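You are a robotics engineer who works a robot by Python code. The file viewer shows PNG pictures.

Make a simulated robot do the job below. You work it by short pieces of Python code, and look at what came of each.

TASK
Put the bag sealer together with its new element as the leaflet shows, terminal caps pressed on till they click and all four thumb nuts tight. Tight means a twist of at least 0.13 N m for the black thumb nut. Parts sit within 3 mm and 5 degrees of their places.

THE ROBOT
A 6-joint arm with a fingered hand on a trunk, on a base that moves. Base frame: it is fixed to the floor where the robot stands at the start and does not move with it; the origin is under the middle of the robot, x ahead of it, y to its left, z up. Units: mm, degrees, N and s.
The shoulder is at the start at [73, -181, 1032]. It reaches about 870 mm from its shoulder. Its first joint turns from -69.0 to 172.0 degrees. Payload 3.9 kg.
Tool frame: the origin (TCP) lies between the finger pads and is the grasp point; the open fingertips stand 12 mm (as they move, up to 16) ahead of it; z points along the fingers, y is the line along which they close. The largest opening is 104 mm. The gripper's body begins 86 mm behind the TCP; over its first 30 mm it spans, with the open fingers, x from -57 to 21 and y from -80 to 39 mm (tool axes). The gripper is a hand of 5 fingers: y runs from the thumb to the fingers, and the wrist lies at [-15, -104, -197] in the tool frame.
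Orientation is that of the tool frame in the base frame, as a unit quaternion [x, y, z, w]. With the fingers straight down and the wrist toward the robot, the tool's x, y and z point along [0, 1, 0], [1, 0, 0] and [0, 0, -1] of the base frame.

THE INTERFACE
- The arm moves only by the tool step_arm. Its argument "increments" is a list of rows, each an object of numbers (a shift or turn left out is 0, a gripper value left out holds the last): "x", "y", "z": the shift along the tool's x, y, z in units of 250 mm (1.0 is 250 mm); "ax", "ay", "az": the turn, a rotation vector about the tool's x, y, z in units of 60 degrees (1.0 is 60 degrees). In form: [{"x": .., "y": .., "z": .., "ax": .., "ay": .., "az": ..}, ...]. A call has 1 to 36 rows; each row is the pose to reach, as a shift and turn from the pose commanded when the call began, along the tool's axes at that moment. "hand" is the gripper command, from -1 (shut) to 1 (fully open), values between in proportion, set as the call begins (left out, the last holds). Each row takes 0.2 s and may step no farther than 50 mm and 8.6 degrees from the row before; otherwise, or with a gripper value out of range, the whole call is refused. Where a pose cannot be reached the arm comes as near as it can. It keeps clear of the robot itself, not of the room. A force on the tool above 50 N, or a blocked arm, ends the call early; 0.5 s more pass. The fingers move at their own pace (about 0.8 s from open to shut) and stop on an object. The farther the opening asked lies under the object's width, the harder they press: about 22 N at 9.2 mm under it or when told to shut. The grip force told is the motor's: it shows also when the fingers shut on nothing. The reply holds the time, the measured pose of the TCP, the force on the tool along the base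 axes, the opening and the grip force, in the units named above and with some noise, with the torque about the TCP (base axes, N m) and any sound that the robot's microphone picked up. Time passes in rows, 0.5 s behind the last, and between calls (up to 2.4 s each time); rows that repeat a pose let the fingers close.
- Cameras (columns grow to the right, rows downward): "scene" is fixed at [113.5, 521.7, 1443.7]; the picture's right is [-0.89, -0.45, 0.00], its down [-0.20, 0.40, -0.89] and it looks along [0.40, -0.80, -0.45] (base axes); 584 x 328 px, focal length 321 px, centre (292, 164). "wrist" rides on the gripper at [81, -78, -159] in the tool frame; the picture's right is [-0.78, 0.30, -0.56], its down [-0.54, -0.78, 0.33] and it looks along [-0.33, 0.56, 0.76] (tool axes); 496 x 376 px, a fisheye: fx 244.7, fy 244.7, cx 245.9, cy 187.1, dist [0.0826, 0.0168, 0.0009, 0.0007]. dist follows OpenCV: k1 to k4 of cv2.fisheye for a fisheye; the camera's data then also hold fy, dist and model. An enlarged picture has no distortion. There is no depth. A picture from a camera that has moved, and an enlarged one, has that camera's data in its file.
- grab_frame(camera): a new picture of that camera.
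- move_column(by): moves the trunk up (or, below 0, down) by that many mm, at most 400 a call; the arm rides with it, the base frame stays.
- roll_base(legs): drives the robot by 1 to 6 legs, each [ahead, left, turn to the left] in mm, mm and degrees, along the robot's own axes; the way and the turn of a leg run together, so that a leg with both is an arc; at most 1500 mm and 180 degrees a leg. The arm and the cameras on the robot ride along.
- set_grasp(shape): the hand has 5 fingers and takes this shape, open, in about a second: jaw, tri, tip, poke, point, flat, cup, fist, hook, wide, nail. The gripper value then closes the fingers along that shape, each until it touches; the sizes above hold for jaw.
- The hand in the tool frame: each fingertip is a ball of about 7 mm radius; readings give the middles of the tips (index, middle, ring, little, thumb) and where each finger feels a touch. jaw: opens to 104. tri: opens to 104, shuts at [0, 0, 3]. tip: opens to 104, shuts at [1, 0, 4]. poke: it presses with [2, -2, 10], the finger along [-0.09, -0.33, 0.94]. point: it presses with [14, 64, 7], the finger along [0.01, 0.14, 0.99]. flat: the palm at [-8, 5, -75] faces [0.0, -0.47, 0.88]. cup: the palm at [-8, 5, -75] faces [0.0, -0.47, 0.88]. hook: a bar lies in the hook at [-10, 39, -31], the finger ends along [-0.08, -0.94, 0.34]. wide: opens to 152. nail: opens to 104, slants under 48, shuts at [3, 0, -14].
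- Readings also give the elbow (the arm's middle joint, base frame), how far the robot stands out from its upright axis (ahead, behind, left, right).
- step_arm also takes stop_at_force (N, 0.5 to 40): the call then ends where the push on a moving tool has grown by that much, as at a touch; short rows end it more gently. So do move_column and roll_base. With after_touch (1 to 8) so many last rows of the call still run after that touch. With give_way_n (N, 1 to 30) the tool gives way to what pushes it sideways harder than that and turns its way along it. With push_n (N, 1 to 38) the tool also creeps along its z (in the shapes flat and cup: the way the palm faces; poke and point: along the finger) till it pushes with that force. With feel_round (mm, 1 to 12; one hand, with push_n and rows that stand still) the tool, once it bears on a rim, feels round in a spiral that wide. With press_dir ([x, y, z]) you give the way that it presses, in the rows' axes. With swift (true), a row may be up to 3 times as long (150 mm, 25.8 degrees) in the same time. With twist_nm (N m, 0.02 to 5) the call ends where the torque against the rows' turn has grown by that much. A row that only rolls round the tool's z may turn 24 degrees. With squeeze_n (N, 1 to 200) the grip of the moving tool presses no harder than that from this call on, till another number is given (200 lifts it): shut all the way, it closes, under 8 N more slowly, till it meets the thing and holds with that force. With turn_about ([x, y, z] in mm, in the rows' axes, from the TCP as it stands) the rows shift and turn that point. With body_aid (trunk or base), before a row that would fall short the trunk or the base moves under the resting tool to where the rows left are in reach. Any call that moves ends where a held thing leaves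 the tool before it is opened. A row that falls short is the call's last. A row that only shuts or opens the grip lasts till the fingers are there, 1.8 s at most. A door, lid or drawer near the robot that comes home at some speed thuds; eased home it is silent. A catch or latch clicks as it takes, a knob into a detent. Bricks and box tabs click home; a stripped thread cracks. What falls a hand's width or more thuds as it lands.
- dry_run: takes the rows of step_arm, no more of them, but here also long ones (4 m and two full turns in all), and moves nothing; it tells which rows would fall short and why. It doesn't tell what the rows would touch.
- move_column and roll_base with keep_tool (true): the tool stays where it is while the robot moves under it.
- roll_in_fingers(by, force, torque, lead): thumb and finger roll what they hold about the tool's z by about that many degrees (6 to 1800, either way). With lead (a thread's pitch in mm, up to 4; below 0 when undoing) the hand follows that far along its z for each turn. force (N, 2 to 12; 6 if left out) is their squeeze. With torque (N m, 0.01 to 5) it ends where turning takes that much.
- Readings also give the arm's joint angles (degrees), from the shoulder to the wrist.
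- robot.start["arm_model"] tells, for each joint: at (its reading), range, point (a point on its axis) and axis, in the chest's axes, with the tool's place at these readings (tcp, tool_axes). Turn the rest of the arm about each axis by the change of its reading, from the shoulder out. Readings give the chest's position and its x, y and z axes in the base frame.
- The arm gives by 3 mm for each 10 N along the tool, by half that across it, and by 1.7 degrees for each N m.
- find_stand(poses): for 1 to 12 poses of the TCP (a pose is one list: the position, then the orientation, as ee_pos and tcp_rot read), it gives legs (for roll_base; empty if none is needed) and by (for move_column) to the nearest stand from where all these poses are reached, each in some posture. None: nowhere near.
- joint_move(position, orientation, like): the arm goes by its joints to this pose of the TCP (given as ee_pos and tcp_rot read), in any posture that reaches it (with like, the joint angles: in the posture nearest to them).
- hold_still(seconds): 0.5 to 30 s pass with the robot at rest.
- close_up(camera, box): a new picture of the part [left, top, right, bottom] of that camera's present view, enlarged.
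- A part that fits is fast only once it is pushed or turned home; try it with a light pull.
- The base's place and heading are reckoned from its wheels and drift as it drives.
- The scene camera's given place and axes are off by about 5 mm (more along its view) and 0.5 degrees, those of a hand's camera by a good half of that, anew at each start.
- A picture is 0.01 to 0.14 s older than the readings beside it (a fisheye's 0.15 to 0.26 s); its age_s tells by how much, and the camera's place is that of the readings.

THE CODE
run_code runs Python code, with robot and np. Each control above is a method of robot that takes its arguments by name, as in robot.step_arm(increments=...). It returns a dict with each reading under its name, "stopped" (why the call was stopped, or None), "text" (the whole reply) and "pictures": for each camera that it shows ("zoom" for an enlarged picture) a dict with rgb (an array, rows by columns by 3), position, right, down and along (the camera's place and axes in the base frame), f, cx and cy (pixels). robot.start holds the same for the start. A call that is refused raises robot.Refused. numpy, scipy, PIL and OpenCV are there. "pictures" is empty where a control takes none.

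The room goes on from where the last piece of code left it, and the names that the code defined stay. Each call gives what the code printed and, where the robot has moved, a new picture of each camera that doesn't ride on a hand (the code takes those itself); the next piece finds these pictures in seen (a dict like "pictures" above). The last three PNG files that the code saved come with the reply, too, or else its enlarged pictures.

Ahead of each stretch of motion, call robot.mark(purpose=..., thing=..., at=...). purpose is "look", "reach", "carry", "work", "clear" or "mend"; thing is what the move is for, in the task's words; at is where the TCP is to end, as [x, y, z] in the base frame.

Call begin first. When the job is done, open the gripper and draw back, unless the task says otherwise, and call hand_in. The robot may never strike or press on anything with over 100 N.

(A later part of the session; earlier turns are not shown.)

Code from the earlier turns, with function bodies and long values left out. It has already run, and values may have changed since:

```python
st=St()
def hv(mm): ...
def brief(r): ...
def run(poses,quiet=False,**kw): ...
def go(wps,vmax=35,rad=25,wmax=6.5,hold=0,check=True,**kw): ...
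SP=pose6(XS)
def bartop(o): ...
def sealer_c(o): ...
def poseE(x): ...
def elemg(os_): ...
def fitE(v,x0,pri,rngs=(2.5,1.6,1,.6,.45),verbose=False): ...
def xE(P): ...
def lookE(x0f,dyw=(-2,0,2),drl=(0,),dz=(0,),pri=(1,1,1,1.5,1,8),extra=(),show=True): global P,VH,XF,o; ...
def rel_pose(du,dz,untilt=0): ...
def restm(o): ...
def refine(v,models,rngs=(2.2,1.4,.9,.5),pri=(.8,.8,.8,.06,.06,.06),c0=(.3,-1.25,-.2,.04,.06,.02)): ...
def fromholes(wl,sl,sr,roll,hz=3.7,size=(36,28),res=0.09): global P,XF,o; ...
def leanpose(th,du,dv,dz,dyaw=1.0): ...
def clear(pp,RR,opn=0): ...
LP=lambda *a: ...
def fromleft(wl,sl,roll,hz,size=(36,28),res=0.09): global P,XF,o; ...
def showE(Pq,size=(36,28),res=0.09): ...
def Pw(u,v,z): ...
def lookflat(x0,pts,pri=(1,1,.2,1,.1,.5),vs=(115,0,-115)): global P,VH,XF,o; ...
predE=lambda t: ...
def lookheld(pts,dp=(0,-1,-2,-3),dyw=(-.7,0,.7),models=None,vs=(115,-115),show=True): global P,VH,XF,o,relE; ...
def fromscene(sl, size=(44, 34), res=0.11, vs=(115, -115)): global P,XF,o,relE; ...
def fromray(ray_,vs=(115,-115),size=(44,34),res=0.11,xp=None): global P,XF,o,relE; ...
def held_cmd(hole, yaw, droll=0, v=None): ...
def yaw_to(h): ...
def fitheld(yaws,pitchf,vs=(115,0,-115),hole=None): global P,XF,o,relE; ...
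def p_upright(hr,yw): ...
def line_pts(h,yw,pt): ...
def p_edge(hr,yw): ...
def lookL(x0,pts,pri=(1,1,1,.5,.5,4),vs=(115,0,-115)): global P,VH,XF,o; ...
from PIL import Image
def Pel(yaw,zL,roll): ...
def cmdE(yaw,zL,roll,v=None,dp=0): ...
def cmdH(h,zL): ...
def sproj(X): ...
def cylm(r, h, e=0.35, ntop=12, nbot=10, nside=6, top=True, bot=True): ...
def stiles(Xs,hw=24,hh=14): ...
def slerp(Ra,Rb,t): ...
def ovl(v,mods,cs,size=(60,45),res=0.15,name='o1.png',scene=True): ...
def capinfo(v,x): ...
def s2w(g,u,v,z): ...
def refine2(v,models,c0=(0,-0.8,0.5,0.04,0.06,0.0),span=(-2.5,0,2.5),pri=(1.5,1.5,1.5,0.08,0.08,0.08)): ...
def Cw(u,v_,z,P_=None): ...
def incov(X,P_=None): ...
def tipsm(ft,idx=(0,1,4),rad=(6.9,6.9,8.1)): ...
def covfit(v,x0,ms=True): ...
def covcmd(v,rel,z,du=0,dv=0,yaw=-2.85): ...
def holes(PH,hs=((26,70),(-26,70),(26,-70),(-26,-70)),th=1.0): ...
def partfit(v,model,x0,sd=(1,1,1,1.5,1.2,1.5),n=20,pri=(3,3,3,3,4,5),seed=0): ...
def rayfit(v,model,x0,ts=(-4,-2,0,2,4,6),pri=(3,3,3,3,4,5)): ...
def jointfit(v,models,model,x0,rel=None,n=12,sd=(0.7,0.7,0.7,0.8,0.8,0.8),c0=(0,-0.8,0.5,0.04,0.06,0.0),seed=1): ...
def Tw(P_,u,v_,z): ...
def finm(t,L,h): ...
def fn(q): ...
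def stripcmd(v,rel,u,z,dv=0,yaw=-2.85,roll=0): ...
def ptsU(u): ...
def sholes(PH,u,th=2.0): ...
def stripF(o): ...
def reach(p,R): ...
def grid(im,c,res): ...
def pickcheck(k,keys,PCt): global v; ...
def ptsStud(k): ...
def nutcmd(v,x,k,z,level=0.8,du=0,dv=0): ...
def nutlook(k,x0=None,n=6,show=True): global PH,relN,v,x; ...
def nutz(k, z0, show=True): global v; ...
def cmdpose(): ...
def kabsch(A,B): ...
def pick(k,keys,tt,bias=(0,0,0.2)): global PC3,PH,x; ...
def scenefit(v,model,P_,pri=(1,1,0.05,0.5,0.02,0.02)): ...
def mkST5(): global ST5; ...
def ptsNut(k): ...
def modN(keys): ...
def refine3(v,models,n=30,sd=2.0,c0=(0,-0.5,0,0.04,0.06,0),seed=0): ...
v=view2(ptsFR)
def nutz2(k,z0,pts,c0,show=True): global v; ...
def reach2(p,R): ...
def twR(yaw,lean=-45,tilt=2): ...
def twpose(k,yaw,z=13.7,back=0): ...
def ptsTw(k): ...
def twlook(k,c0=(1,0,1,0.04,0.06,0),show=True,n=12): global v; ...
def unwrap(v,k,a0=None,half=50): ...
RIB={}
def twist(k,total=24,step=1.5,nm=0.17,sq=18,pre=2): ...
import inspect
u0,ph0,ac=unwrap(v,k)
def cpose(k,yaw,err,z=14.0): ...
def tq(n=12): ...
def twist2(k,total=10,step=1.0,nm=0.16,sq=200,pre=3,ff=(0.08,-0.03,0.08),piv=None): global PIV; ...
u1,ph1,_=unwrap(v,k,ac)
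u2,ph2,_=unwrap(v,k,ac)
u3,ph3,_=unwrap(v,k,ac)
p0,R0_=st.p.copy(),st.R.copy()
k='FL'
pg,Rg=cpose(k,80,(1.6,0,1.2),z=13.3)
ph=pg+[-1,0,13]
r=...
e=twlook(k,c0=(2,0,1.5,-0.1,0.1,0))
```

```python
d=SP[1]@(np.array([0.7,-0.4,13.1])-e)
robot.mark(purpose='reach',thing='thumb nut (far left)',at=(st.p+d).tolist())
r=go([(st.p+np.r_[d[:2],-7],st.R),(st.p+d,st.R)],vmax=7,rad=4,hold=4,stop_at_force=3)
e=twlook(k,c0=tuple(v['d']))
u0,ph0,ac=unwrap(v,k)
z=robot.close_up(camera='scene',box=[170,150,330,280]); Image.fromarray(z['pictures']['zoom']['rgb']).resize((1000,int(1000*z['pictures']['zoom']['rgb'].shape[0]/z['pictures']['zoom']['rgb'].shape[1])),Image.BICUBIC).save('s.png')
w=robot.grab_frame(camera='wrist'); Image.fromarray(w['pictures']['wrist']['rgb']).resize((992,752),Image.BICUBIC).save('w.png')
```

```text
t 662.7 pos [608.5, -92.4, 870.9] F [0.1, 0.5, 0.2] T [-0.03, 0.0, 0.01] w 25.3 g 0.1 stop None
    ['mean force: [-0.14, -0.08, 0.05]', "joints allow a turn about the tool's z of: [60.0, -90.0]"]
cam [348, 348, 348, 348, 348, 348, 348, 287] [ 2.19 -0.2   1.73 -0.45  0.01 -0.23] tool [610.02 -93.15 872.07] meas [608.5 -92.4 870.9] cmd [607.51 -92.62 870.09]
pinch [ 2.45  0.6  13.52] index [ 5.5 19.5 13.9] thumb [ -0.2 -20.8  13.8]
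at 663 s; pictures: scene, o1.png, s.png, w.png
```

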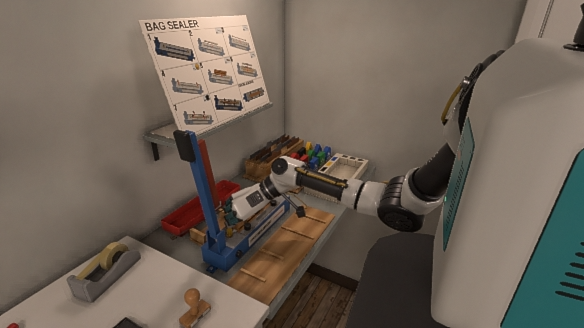

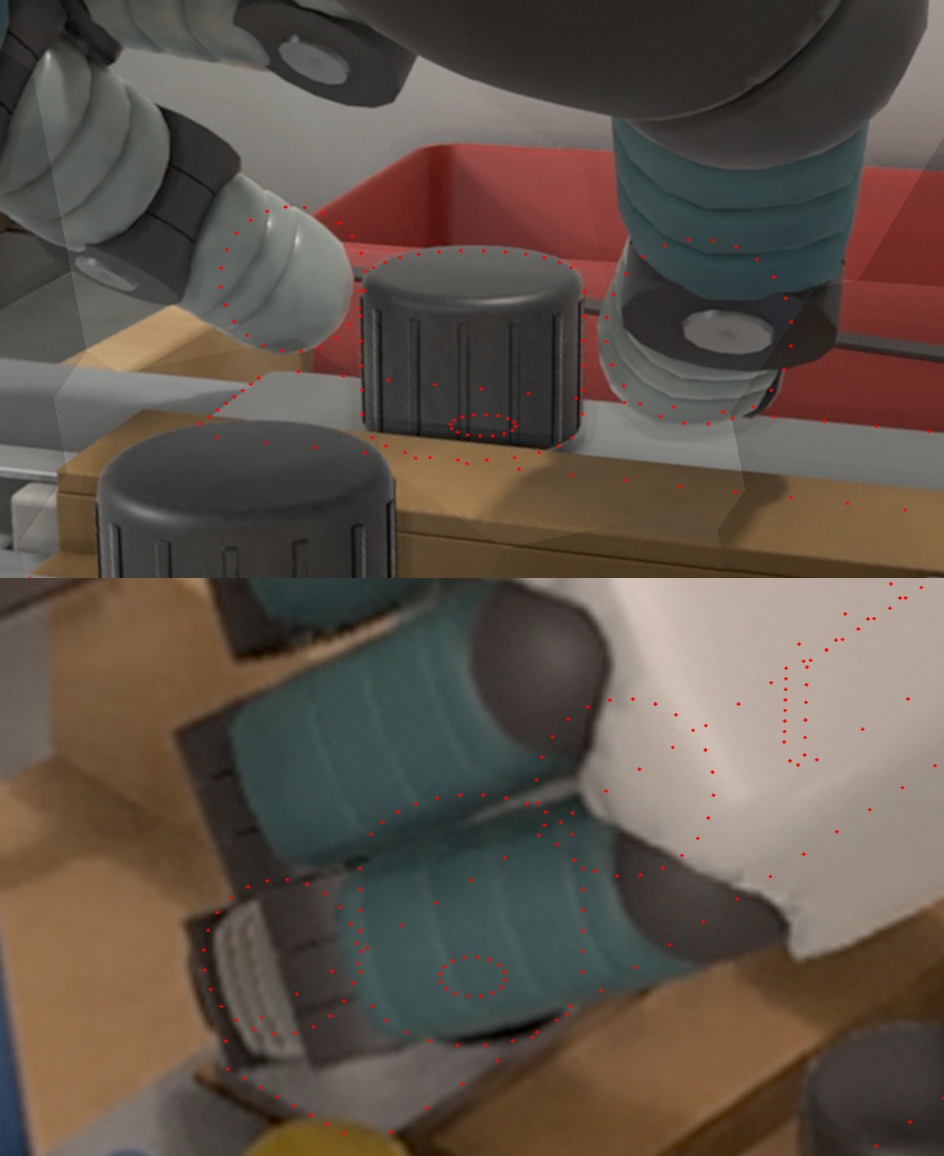

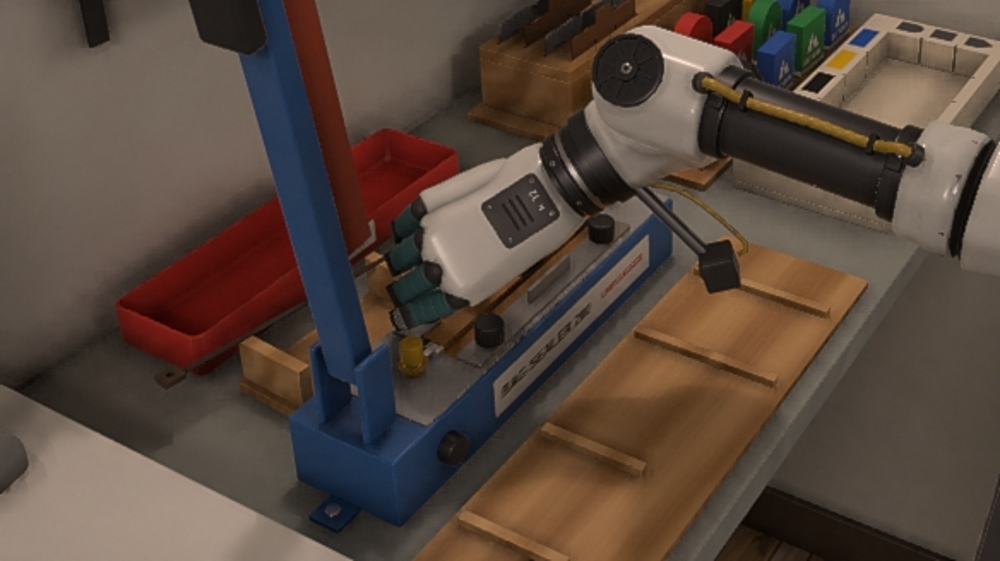

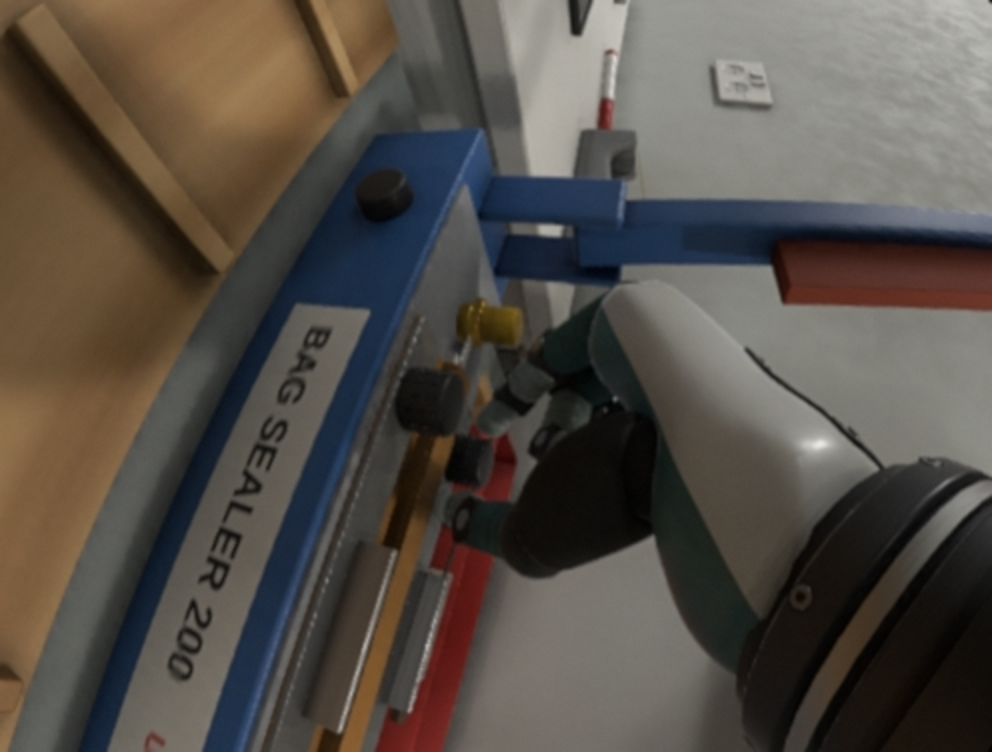

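```python
d=SP[1]@np.array([-1.2,-0.6,-0.3])
robot.mark(purpose='work',thing='thumb nut (far left): twist tight',at=(st.p+d).tolist())
r=run([(st.p+d,st.R)]*5,hand=-1,squeeze_n=6)
e=twlook(k,c0=tuple(v['d']),show=False)
if np.hypot(e[0]-0.6,e[1]+0.4)<1.5:
    r=twist2(k,total=20,step=1.25,nm=0.2,pre=3,ff=(0.03,0.02,-0.06))
    e=twlook(k,c0=tuple(v['d']))
    u1,ph1,_=unwrap(v,k,ac)
    Image.fromarray(np.vstack([u0,u1])).resize((1000,300),Image.BICUBIC).save('u.png')
    w=robot.grab_frame(camera='wrist'); Image.fromarray(w['pictures']['wrist']['rgb']).resize((992,752),Image.BICUBIC).save('w.png')
```

```text
t 664.2 pos [606.0, -94.7, 870.8] F [0.8, -1.7, -0.7] T [0.02, 0.03, -0.01] w 14.8 g 3.8 stop None
    ['mean force: [-0.23, -0.92, 0.34]', 'touch: [[0.7, 8.8, 3.0], -, -, -, [-0.7, -10.0, 4.6]]', "joints allow a turn about the tool's z of: [60.0, -90.0]"]
cam [346, 346, 346, 346, 346, 345, 320, 281] [ 1.18  0.05  2.4  -0.45 -0.04 -0.26] tool [608.92 -93.75 871.34] meas [606.  -94.7 870.8] cmd [606.29 -93.16 869.78]
pinch [ 1.37 -0.06 12.79] index [ 3.4 13.5 11.7] thumb [  0.  -16.7  13.6]
touch [ 2.3  8.4 13.2]
touch [  1.8 -10.5  12.5]
t 668.5 pos [606.7, -92.6, 870.1] F [2.4, -2.4, 0.4] T [0.09, -0.04, 0.09] w 10.8 g 22.2 stop None
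    ['touch: [[1.3, 7.3, 2.9], -, -, -, [-1.0, -10.7, 1.4]]', "joints allow a turn about the tool's z of: [30.0, -120.0]"]
turned by [  0.    0.1 -19.9] tips [[2.2, 12.2, 3.3], [-0.7, -15.1, 2.9]]
cam [335, 332, 332, 332, 332, 331, 331, 256] [ 2.37  0.13  2.18 -0.24  0.04 -0.2 ] tool [609.43 -93.07 870.42] meas [606.7 -92.6 870.1] cmd [606.87 -92.55 868.58]
pinch [ 1.76  0.01 11.87] index [ 6.2 11.1 11.1] thumb [ -4.7 -14.   12.6]
touch [ 4.3  6.6 11.9]
touch [-3.5 -9.7 14. ]
at 669 s; pictures: scene, o1.png, u.png, w.png
```

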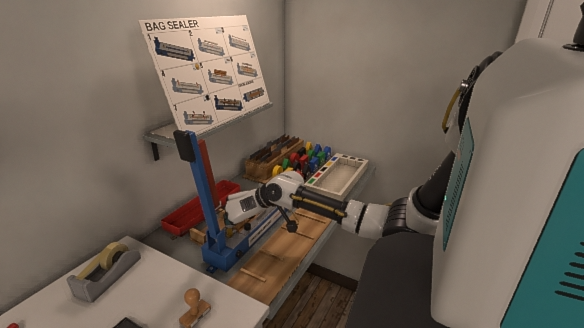

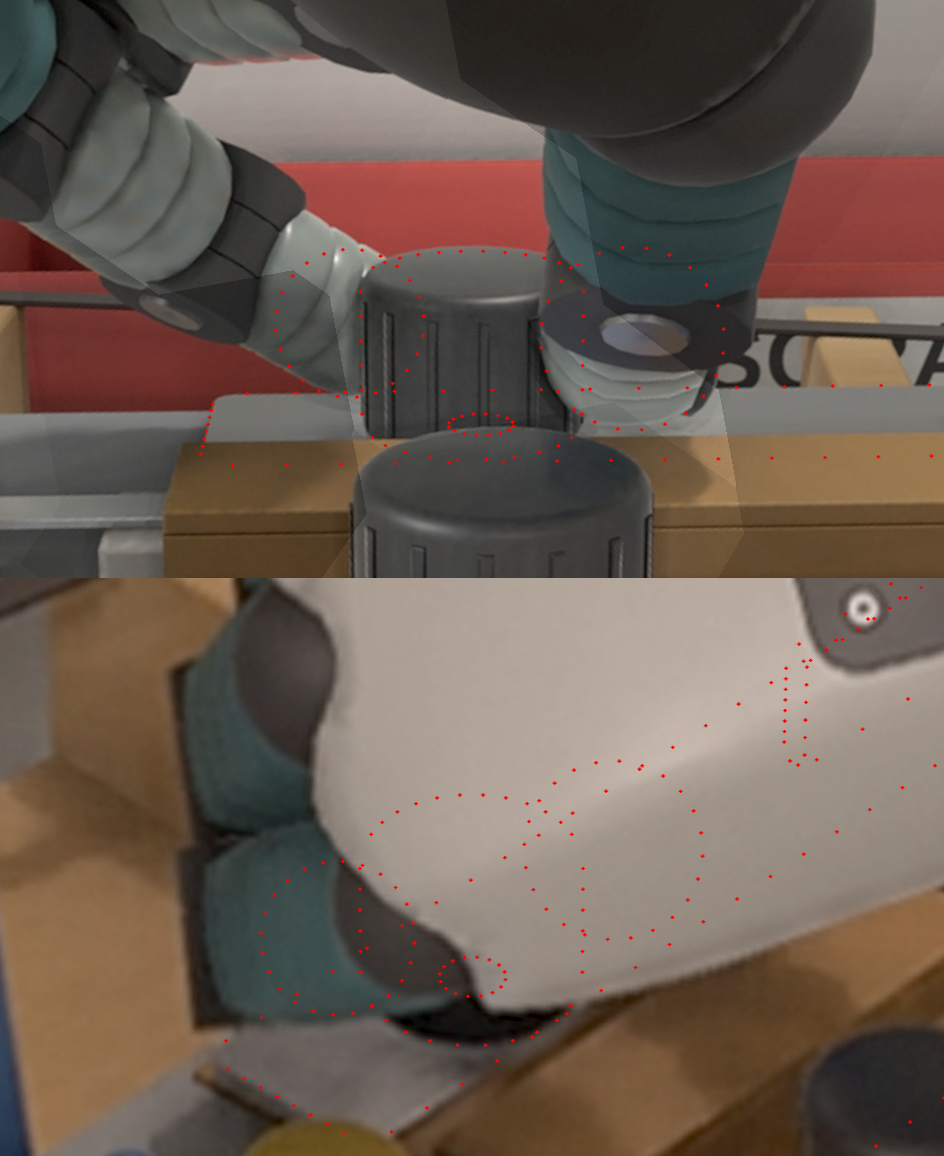

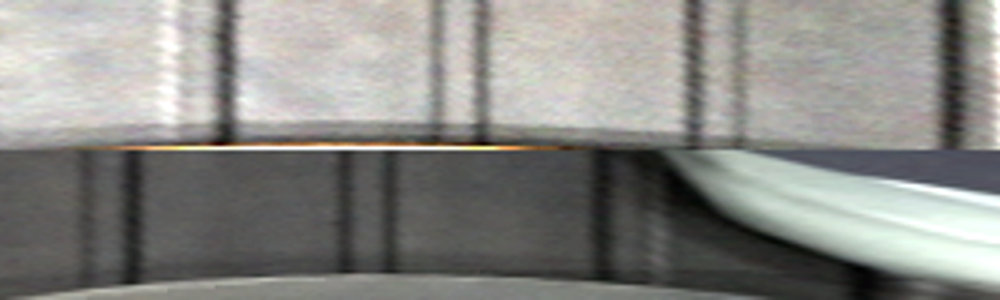

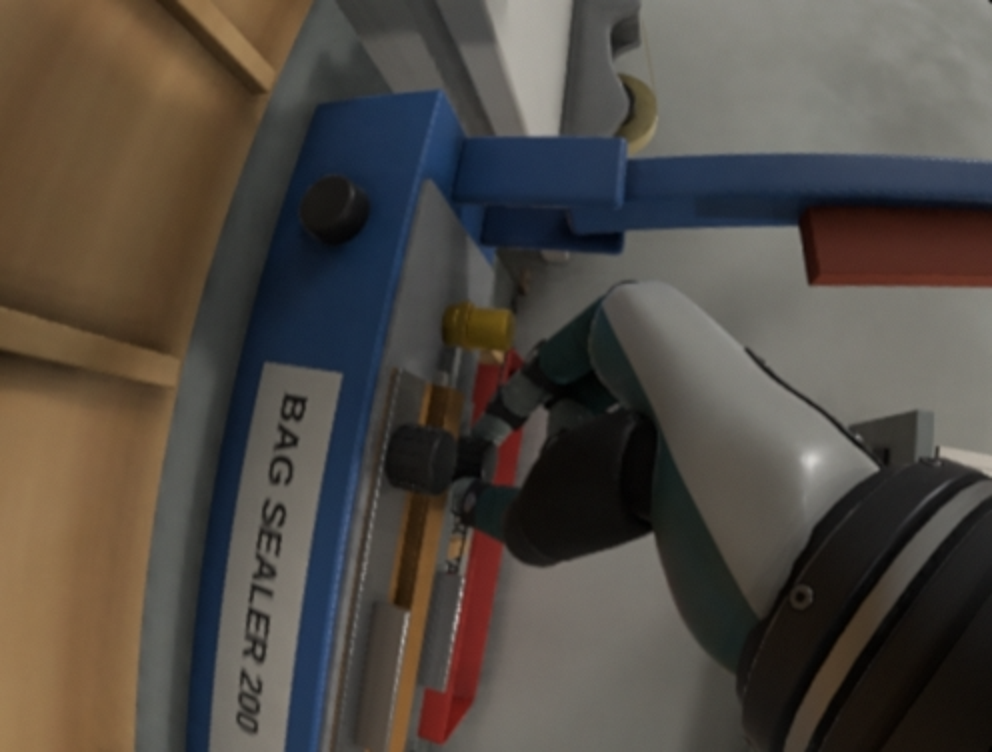

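```python
r=twist2(k,total=17,step=1.2,nm=0.13,pre=0,ff=(0.03,-0.01,0.0))
e=twlook(k,c0=tuple(v['d']),show=False)
u2,ph2,_=unwrap(v,k,ac)
Image.fromarray(np.vstack([u0,u1,u2])).resize((1000,420),Image.BICUBIC).save('u.png')
w=robot.grab_frame(camera='wrist'); Image.fromarray(w['pictures']['wrist']['rgb']).resize((992,752),Image.BICUBIC).save('w.png')
```

```text
t 672.9 pos [608.2, -92.9, 868.9] F [2.3, 0.6, 0.1] T [0.02, 0.0, 0.11] w 11.0 g 21.7 stop None
    ['touch: [[-0.1, 9.2, 2.5], -, -, -, [-1.1, -11.1, 3.0]]', "joints allow a turn about the tool's z of: [20.0, -170.0]"]
turned by [  0.2   0.  -16.7] tips [[1.3, 11.6, 3.3], [-0.7, -15.1, 2.9]]
cam [403, 402, 402, 402, 399, 385, 302, 297] [ 0.36  1.54  1.83  0.07  0.11 -0.16] tool [609.41 -92.77 869.77] meas [608.2 -92.9 868.9] cmd [607.54 -92.72 868.58]
pinch [ 1.51 -0.19 11.22] index [ 9.   8.3 11.1] thumb [ -8.7 -11.8  11.9]
touch [ 7.6  6.3 12.6]
touch [-5.7 -9.2 12.2]
at 673 s; pictures: scene, u.png, w.png
```

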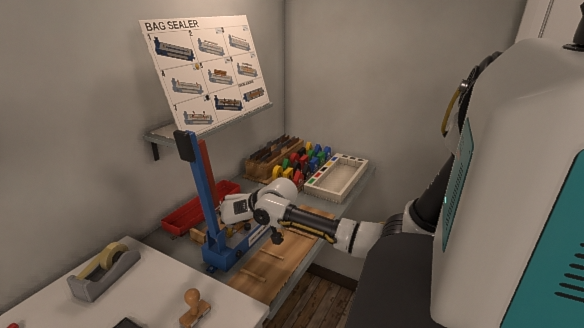

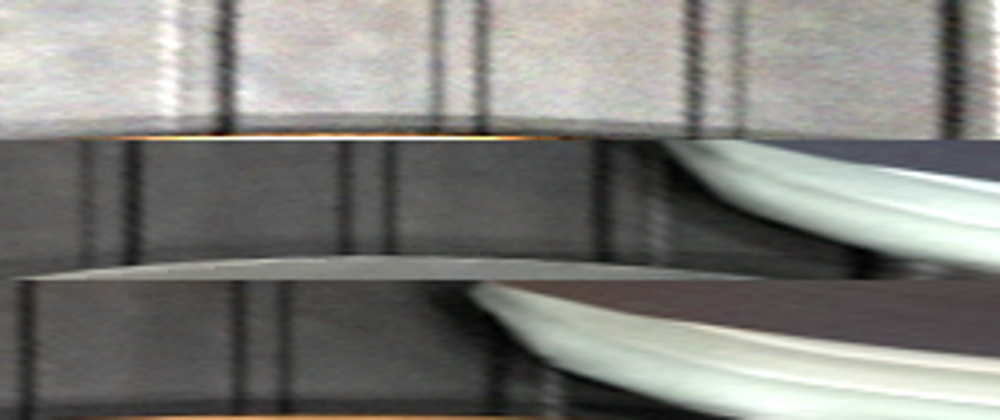

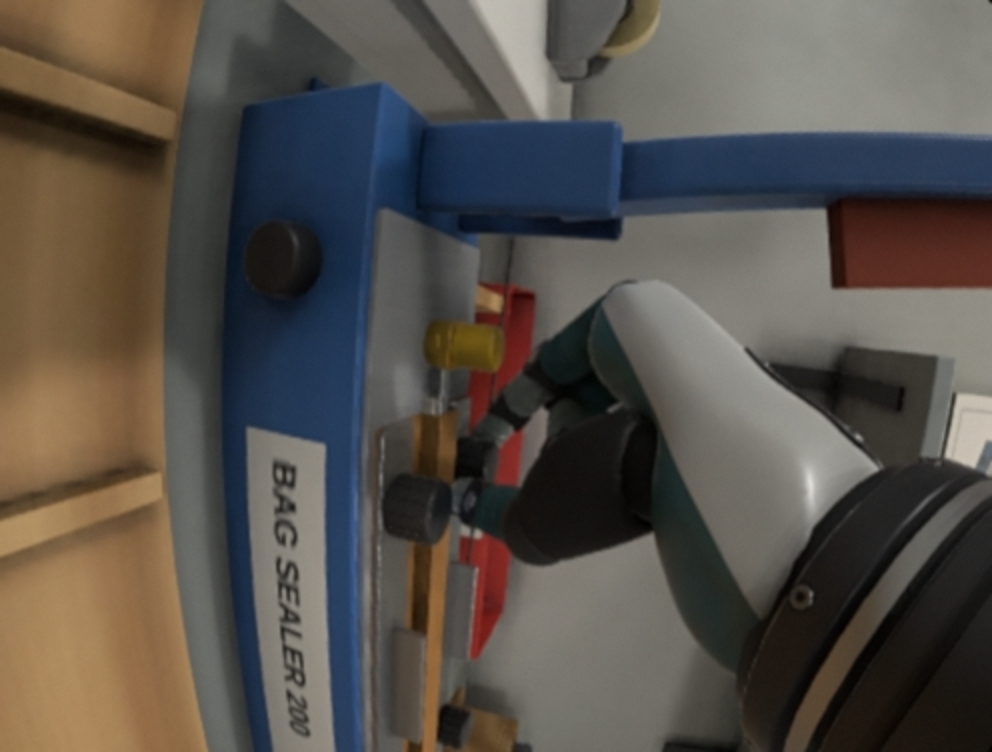

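```python
pS=np.array([606.29,-93.16,869.78])+SP[1]@np.array([-0.3,-0.3,0.4]); RS=twR(80)
robot.mark(purpose='reach',thing='thumb nut (far left): new grip for a second stroke',at=pS.tolist())
p0,R0_=st.p.copy(),st.R.copy()
ps=[(p0,R0_)]+[(p0+(pS-p0)*t+np.array([0,0,1.5*np.sin(np.pi*t)]),slerp(R0_,RS,t)) for t in (0.1,0.27,0.47,0.67,0.87,1.0)]
ps+=[ps[-1]]*4
r=run(ps,hand=hv(22.5),squeeze_n=8)
e=twlook(k,c0=(2,0,2,-0.4,0,-0.2))
u3,ph3,_=unwrap(v,k,ac)
Image.fromarray(np.vstack([u0,u1,u2,u3])).resize((1000,480),Image.BICUBIC).save('u.png')
```

```text
t 676.6 pos [605.0, -93.7, 870.3] F [0.3, 0.4, -0.5] T [-0.01, 0.02, -0.03] w 21.8 g 0.0 stop None
    ['mean force: [0.03, 0.27, -0.04]', 'touch: [[0.1, 8.7, 4.2], -, -, -, -]', "joints allow a turn about the tool's z of: [60.0, -90.0]"]
cam [357, 356, 356, 356, 354, 354, 354, 260] [ 2.74  0.42  3.09 -0.49  0.03 -0.12] tool [608.14 -93.71 872.07] meas [605.  -93.7 870.3] cmd [605.97 -93.44 870.18]
pinch [ 0.59 -0.04 13.52] index [ 4.3 15.8 13.3] thumb [ -1.4 -21.1  14.3]
touch [ 2.7  8.2 13.5]
at 677 s; pictures: scene, o1.png, u.png
```

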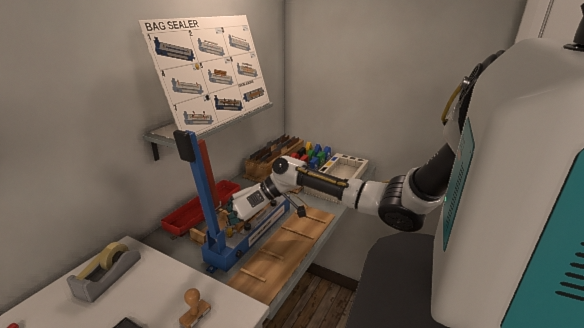

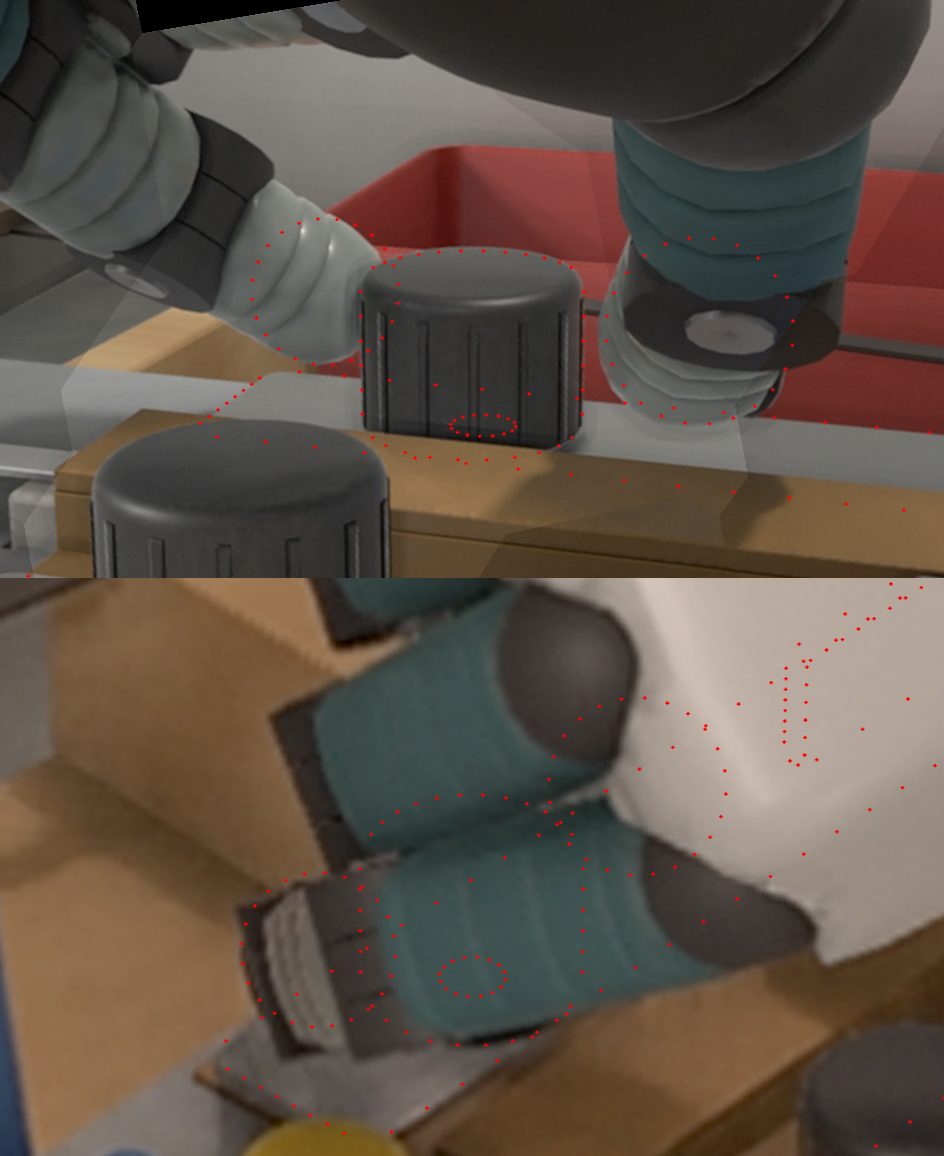

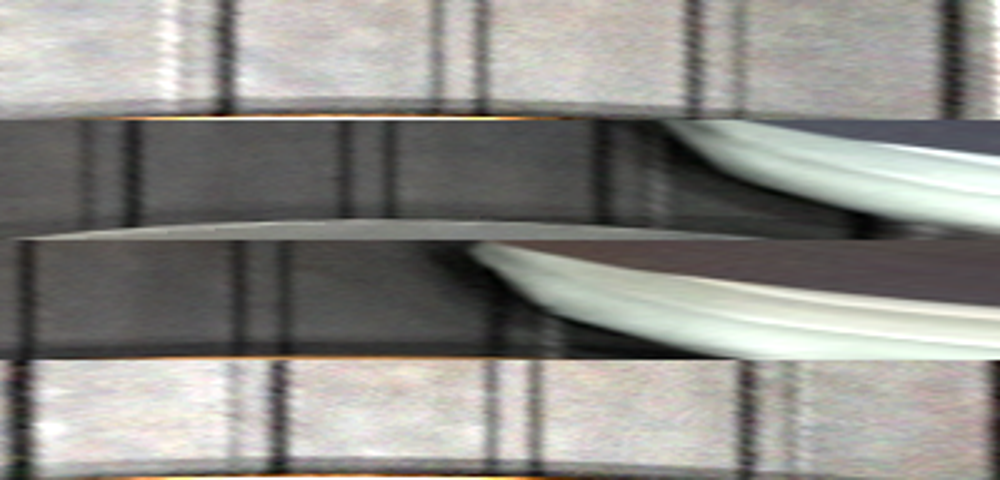

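```python
robot.mark(purpose='work',thing='thumb nut (far left): twist tight',at=st.p.tolist())
r=run([(st.p,st.R)]*3,hand=-1,squeeze_n=8)
r=twist2(k,total=30,step=1.5,nm=0.2,pre=2,ff=(0.04,0.01,-0.04))
e=twlook(k,c0=(2,0,2,-0.2,0,-0.2))
u4,ph4,_=unwrap(v,k,ac)
Image.fromarray(np.vstack([u3,u4])).resize((1000,300),Image.BICUBIC).save('u.png')
```

```text
t 678.2 pos [607.1, -93.0, 871.1] F [0.8, 1.9, 0.8] T [0.03, -0.02, 0.04] w 12.6 g 8.0 stop None
    ['mean force: [0.4, 1.17, 0.28]', 'touch: [[-0.3, 8.3, 5.0], -, -, -, [0.6, -10.9, 2.4]]', "joints allow a turn about the tool's z of: [60.0, -90.0]"]
t 684.7 pos [610.5, -93.9, 869.9] F [5.1, -3.8, 1.7] T [-0.01, -0.01, 0.21] w 10.0 g 21.3 stop None
    ['touch: [[1.2, 6.8, 3.1], -, -, -, [1.3, -12.0, 0.7]]', "joints allow a turn about the tool's z of: [20.0, -140.0]"]
turned by [ -0.2  -0.2 -29.9] tips [[1.8, 11.2, 3.8], [-1.1, -14.7, 2.6]]
cam [369, 368, 368, 368, 367, 367, 364, 363] [ 1.04 -0.09  1.15 -0.07  0.2  -0.07] tool [611.98 -94.49 870.33] meas [610.5 -93.9 869.9] cmd [607.31 -92.44 868.98]
pinch [ 4.28 -1.6  11.78] index [10.5  7.4 10.9] thumb [ -4.2 -14.   13. ]
touch [ 7.7  3.9 11.7]
touch [ -5.  -10.1  12.7]
at 685 s; pictures: scene, o1.png, u.png
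```

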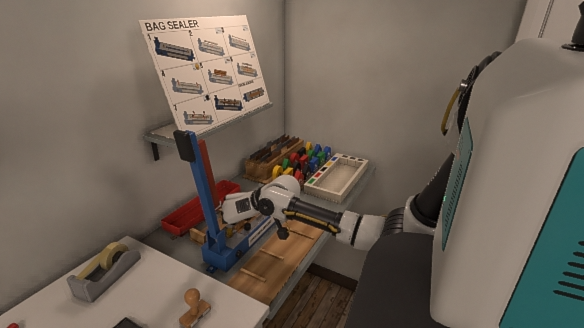

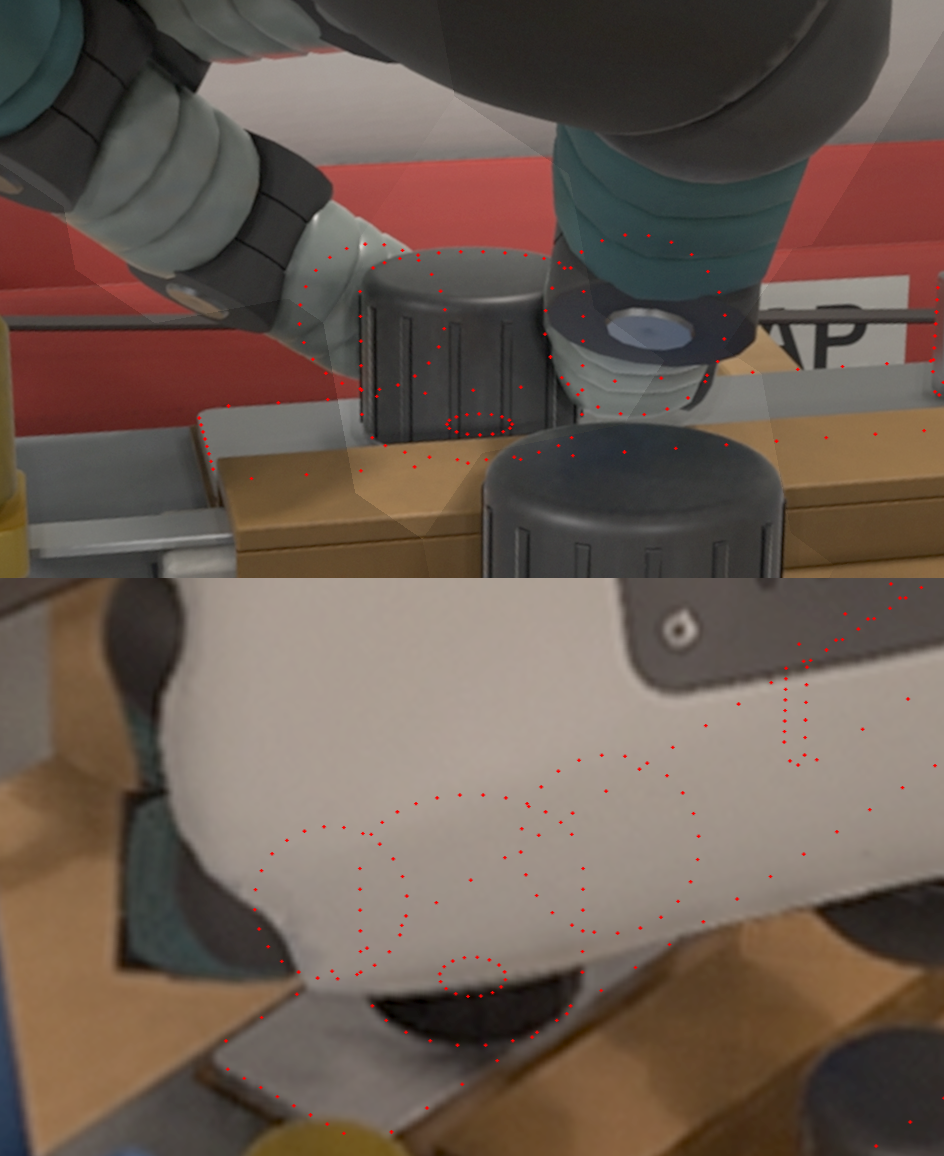

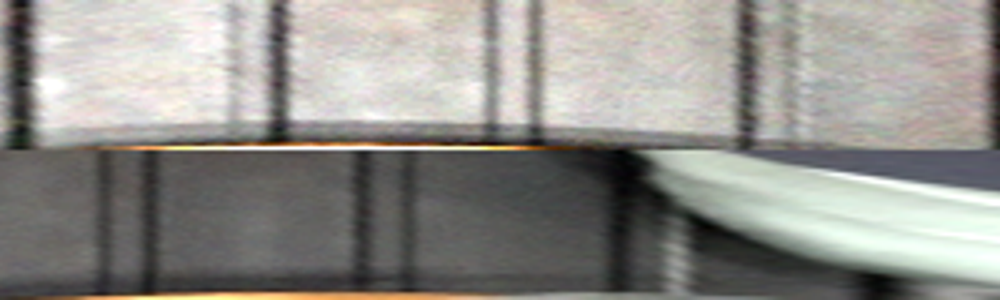

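```python
robot.mark(purpose='clear',thing='thumb nut (far left)',at=(st.p+[0,0,12]).tolist())
p0,R0_=st.p.copy(),st.R.copy()
r=run([(p0,R0_),(p0,R0_),(p0+[0,0,4],R0_),(p0+[0,0,11],R0_)],hand=hv(21),squeeze_n=8)
k='NL'
pg,Rg=cpose(k,86,(1.8,0,1.6),z=13.3)
ph=pg+[0.5,0,11]
robot.mark(purpose='reach',thing='thumb nut (near left)',at=ph.tolist())
r=go([(st.p+[-6,0,9],slerp(st.R,Rg,0.2)),(ph+[8,0,8],Rg),(ph,Rg)],vmax=20,rad=10,hold=5,hand=hv(27))
e=twlook(k,c0=(2,0,1.5,-0.3,0.1,-0.1))
```

```text
t 687.6 pos [606.9, -92.0, 879.9] F [0.5, 0.1, -0.3] T [-0.01, 0.03, -0.01] w 22.0 g 0.1 stop None
    ["joints allow a turn about the tool's z of: [20.0, -140.0]"]
t 690.5 pos [553.2, -90.7, 882.4] F [0.7, -1.1, 0.2] T [-0.02, -0.01, -0.01] w 25.3 g 0.0 stop None
    ['mean force: [-0.22, 0.21, 0.27]', "joints allow a turn about the tool's z of: [70.0, -90.0]"]
cam [364, 364, 364, 363, 362, 361, 361, 264] [ 2.71 -1.31  1.92 -0.52 -0.04 -0.09] tool [555.77 -90.57 883.16] meas [553.2 -90.7 882.4] cmd [554.35 -91.29 881.01]
pinch [ 0.17  0.68 24.87] index [ 1.5 21.2 25. ] thumb [ -0.1 -21.8  24.3]
at 691 s; pictures: scene, o1.png
```

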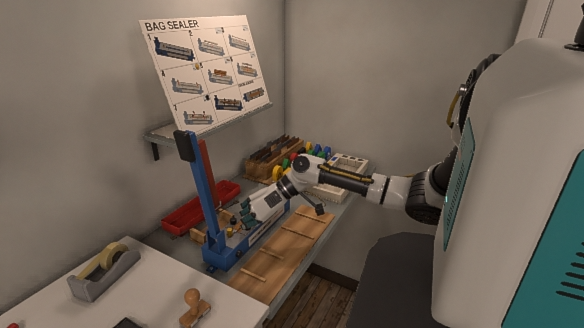

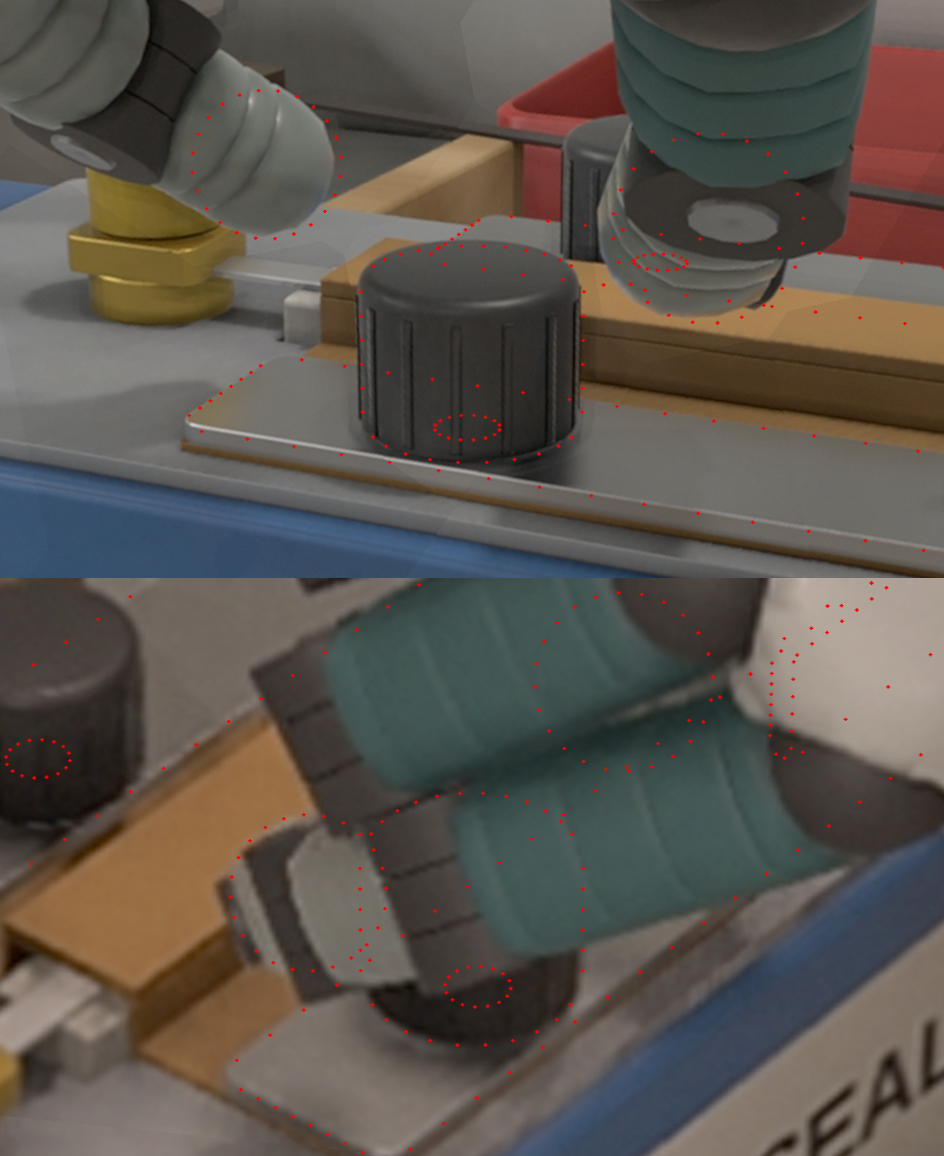

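```python
d=SP[1]@(np.array([0.3,0.0,13.0])-e)
robot.mark(purpose='reach',thing='thumb nut (near left)',at=(st.p+d).tolist())
r=go([(st.p+d,st.R)],vmax=6,rad=4,hold=4,stop_at_force=3)
e=twlook(k,c0=tuple(v['d']),show=False)
u0,ph0,ac=unwrap(v,k)
if np.hypot(e[0]-0.9,e[1]+0.2)<1.2 and not r['stopped']:
    robot.mark(purpose='work',thing='thumb nut (near left): twist tight',at=st.p.tolist())
    r=run([(st.p,st.R)]*3,hand=-1,squeeze_n=8)
    r=twist2(k,total=27,step=1.5,nm=0.19,pre=2,ff=(0.01,0.01,-0.04))
    e=twlook(k,c0=(2,0,2,-0.2,0,-0.2))
    u1,ph1,_=unwrap(v,k,ac)
    Image.fromarray(np.vstack([u0,u1])).resize((1000,300),Image.BICUBIC).save('u.png')
```

```text
t 692.3 pos [553.9, -90.9, 870.0] F [0.3, 0.3, -0.2] T [0.0, 0.02, 0.02] w 25.3 g 0.0 stop None
    ['mean force: [0.24, 0.13, 0.44]', 'touch: [-, -, -, -, [3.4, -25.3, 11.6]]', "joints allow a turn about the tool's z of: [70.0, -90.0]"]
cam [321, 320, 319, 319, 291, 263, 235, 228] [ 3.18 -0.84  1.53 -0.6  -0.04 -0.17] tool [556.4  -90.86 870.7 ] meas [553.9 -90.9 870. ] cmd [554.5  -91.98 869.14]
pinch [ 0.75  0.42 12.41] index [ 2.1 21.  12.5] thumb [  0.5 -22.1  11.8]
touch [  3.8 -25.1   3.9]
t 694.1 pos [554.2, -91.0, 867.9] F [1.4, -1.0, -0.2] T [0.02, 0.01, 0.01] w 13.4 g 5.5 stop None
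    ['mean force: [0.44, -0.05, 0.04]', 'touch: [[-0.5, 9.0, 3.9], -, -, -, [-1.2, -11.3, 1.8]]', "joints allow a turn about the tool's z of: [70.0, -90.0]"]
t 701.3 pos [554.8, -90.3, 869.1] F [1.5, 0.1, 1.5] T [0.01, -0.05, 0.13] w 11.4 g 22.0 stop stopped in row 20: the torque grew by the amount asked; the commanded pose is now the measured one
    ['touch: [[0.6, 8.9, 3.6], -, -, -, [-0.2, -11.4, 3.6]]', "joints allow a turn about the tool's z of: [30.0, -120.0]", 'stopped in row 20: the torque grew by the amount asked; the commanded pose is now the measured one']
turned by [  0.1  -0.1 -24.6] tips [[2.5, 11.7, 4.3], [-0.4, -14.7, 3.3]]
cam [353, 352, 352, 352, 351, 350, 255, 248] [ 1.25 -0.4   1.55 -0.16  0.04 -0.19] tool [556.51 -90.5  869.58] meas [554.8 -90.3 869.1] cmd [554.8 -90.3 869.1]
pinch [ 0.8  -0.01 11.28] index [ 5.2 10.6  9.6] thumb [ -5.1 -13.8  11.5]
touch [ 4.7  7.6 11.4]
touch [ -3.6 -10.9  11.2]
at 701 s; pictures: scene, o1.png, u.png
```

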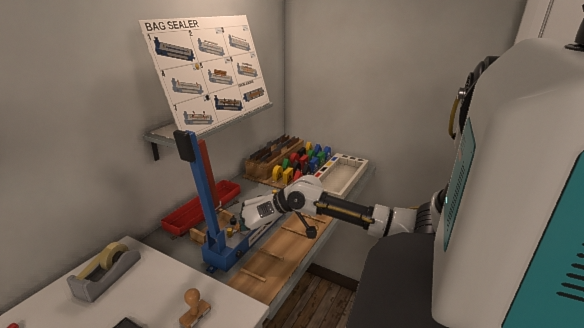

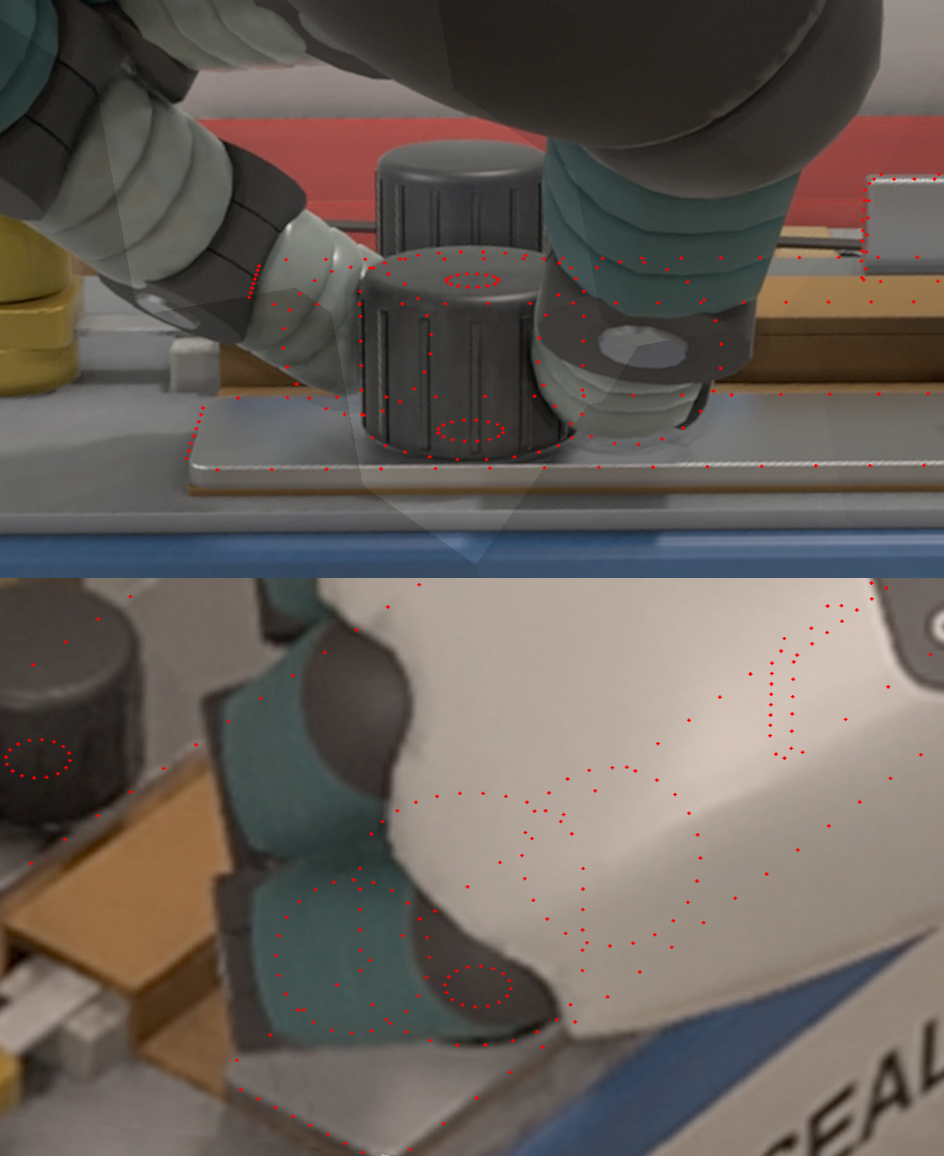

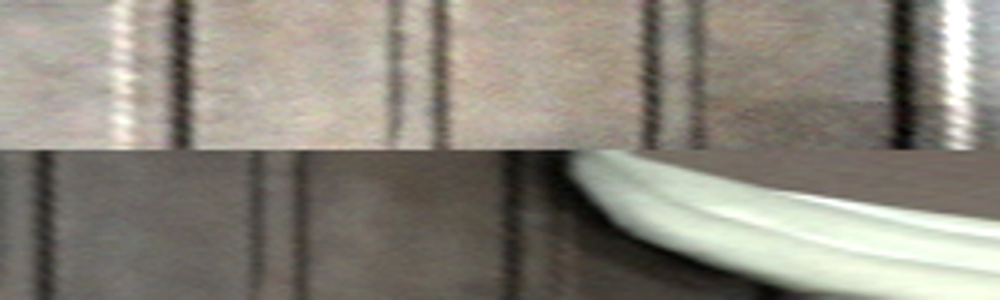

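```python
r=twist2(k,total=7,step=1.0,nm=0.15,pre=0,ff=(0.0,0.01,0.08))
e=twlook(k,c0=tuple(v['d']),show=False)
u2,ph2,_=unwrap(v,k,ac)
Image.fromarray(np.vstack([u0,u1,u2])).resize((1000,420),Image.BICUBIC).save('u.png')
# anything of my own still holding the near-right twist's readings?
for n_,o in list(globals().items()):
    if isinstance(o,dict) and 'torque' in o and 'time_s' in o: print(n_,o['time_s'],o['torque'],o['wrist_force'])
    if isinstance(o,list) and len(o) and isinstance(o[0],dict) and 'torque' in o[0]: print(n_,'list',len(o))
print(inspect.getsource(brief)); print(RIB)
```

```text
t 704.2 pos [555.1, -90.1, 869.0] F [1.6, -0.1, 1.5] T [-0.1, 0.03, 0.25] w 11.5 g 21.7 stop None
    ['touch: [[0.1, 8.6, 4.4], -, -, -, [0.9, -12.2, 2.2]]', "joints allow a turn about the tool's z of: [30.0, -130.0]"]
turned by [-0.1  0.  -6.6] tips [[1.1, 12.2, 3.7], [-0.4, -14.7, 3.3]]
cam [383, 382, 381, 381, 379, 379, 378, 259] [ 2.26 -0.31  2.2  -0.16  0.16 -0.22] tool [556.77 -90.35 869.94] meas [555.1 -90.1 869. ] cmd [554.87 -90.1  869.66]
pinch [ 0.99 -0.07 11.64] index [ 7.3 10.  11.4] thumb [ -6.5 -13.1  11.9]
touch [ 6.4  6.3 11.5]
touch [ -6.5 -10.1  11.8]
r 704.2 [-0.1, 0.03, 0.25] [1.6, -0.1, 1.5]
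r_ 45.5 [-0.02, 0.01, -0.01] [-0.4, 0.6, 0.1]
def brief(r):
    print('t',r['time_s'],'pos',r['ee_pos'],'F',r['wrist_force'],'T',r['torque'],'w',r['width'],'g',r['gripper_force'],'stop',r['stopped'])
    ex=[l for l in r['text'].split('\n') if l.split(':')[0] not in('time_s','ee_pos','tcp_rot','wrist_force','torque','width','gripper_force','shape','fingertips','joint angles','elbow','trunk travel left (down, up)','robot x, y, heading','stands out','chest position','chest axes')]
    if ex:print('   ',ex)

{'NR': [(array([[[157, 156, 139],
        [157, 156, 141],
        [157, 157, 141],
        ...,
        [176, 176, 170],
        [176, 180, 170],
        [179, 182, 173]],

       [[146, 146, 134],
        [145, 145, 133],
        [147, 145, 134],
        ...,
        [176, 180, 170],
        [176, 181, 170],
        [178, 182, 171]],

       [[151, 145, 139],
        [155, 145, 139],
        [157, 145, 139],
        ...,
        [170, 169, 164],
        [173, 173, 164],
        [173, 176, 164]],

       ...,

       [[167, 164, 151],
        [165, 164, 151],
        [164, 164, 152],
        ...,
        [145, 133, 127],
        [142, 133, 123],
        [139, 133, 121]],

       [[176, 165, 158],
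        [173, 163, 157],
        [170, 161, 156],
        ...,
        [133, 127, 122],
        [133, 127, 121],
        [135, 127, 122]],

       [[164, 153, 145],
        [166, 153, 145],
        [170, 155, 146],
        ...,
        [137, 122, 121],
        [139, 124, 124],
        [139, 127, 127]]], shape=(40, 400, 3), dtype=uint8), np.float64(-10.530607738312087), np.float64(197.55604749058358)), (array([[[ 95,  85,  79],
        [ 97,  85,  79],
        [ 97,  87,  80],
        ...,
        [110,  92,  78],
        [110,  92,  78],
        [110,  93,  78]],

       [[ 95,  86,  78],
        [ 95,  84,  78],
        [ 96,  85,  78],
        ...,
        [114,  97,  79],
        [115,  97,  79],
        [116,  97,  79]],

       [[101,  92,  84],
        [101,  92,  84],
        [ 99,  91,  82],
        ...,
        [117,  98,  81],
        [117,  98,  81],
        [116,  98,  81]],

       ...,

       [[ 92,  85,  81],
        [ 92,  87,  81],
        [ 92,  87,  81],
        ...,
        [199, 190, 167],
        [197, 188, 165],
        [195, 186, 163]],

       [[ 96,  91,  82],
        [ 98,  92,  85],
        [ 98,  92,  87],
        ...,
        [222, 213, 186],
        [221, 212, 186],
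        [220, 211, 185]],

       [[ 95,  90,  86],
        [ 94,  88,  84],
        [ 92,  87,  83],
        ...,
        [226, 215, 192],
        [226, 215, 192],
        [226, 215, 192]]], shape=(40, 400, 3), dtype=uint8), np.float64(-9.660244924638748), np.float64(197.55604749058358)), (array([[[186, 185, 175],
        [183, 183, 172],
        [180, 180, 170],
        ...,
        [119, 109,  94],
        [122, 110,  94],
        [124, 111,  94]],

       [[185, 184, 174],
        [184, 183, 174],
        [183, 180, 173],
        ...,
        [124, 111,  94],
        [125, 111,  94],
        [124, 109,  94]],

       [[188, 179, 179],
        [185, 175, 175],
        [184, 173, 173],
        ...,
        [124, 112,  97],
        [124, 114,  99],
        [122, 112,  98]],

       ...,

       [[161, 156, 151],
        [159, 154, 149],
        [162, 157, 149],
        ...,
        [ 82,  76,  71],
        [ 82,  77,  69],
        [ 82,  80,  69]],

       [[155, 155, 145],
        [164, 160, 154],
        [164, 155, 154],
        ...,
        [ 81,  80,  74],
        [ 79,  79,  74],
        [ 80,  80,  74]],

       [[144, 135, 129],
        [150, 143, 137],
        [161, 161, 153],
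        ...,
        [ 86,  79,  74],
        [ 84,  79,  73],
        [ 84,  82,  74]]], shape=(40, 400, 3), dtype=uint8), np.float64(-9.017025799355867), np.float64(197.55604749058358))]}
at 704 s; pictures: scene, u.png
```

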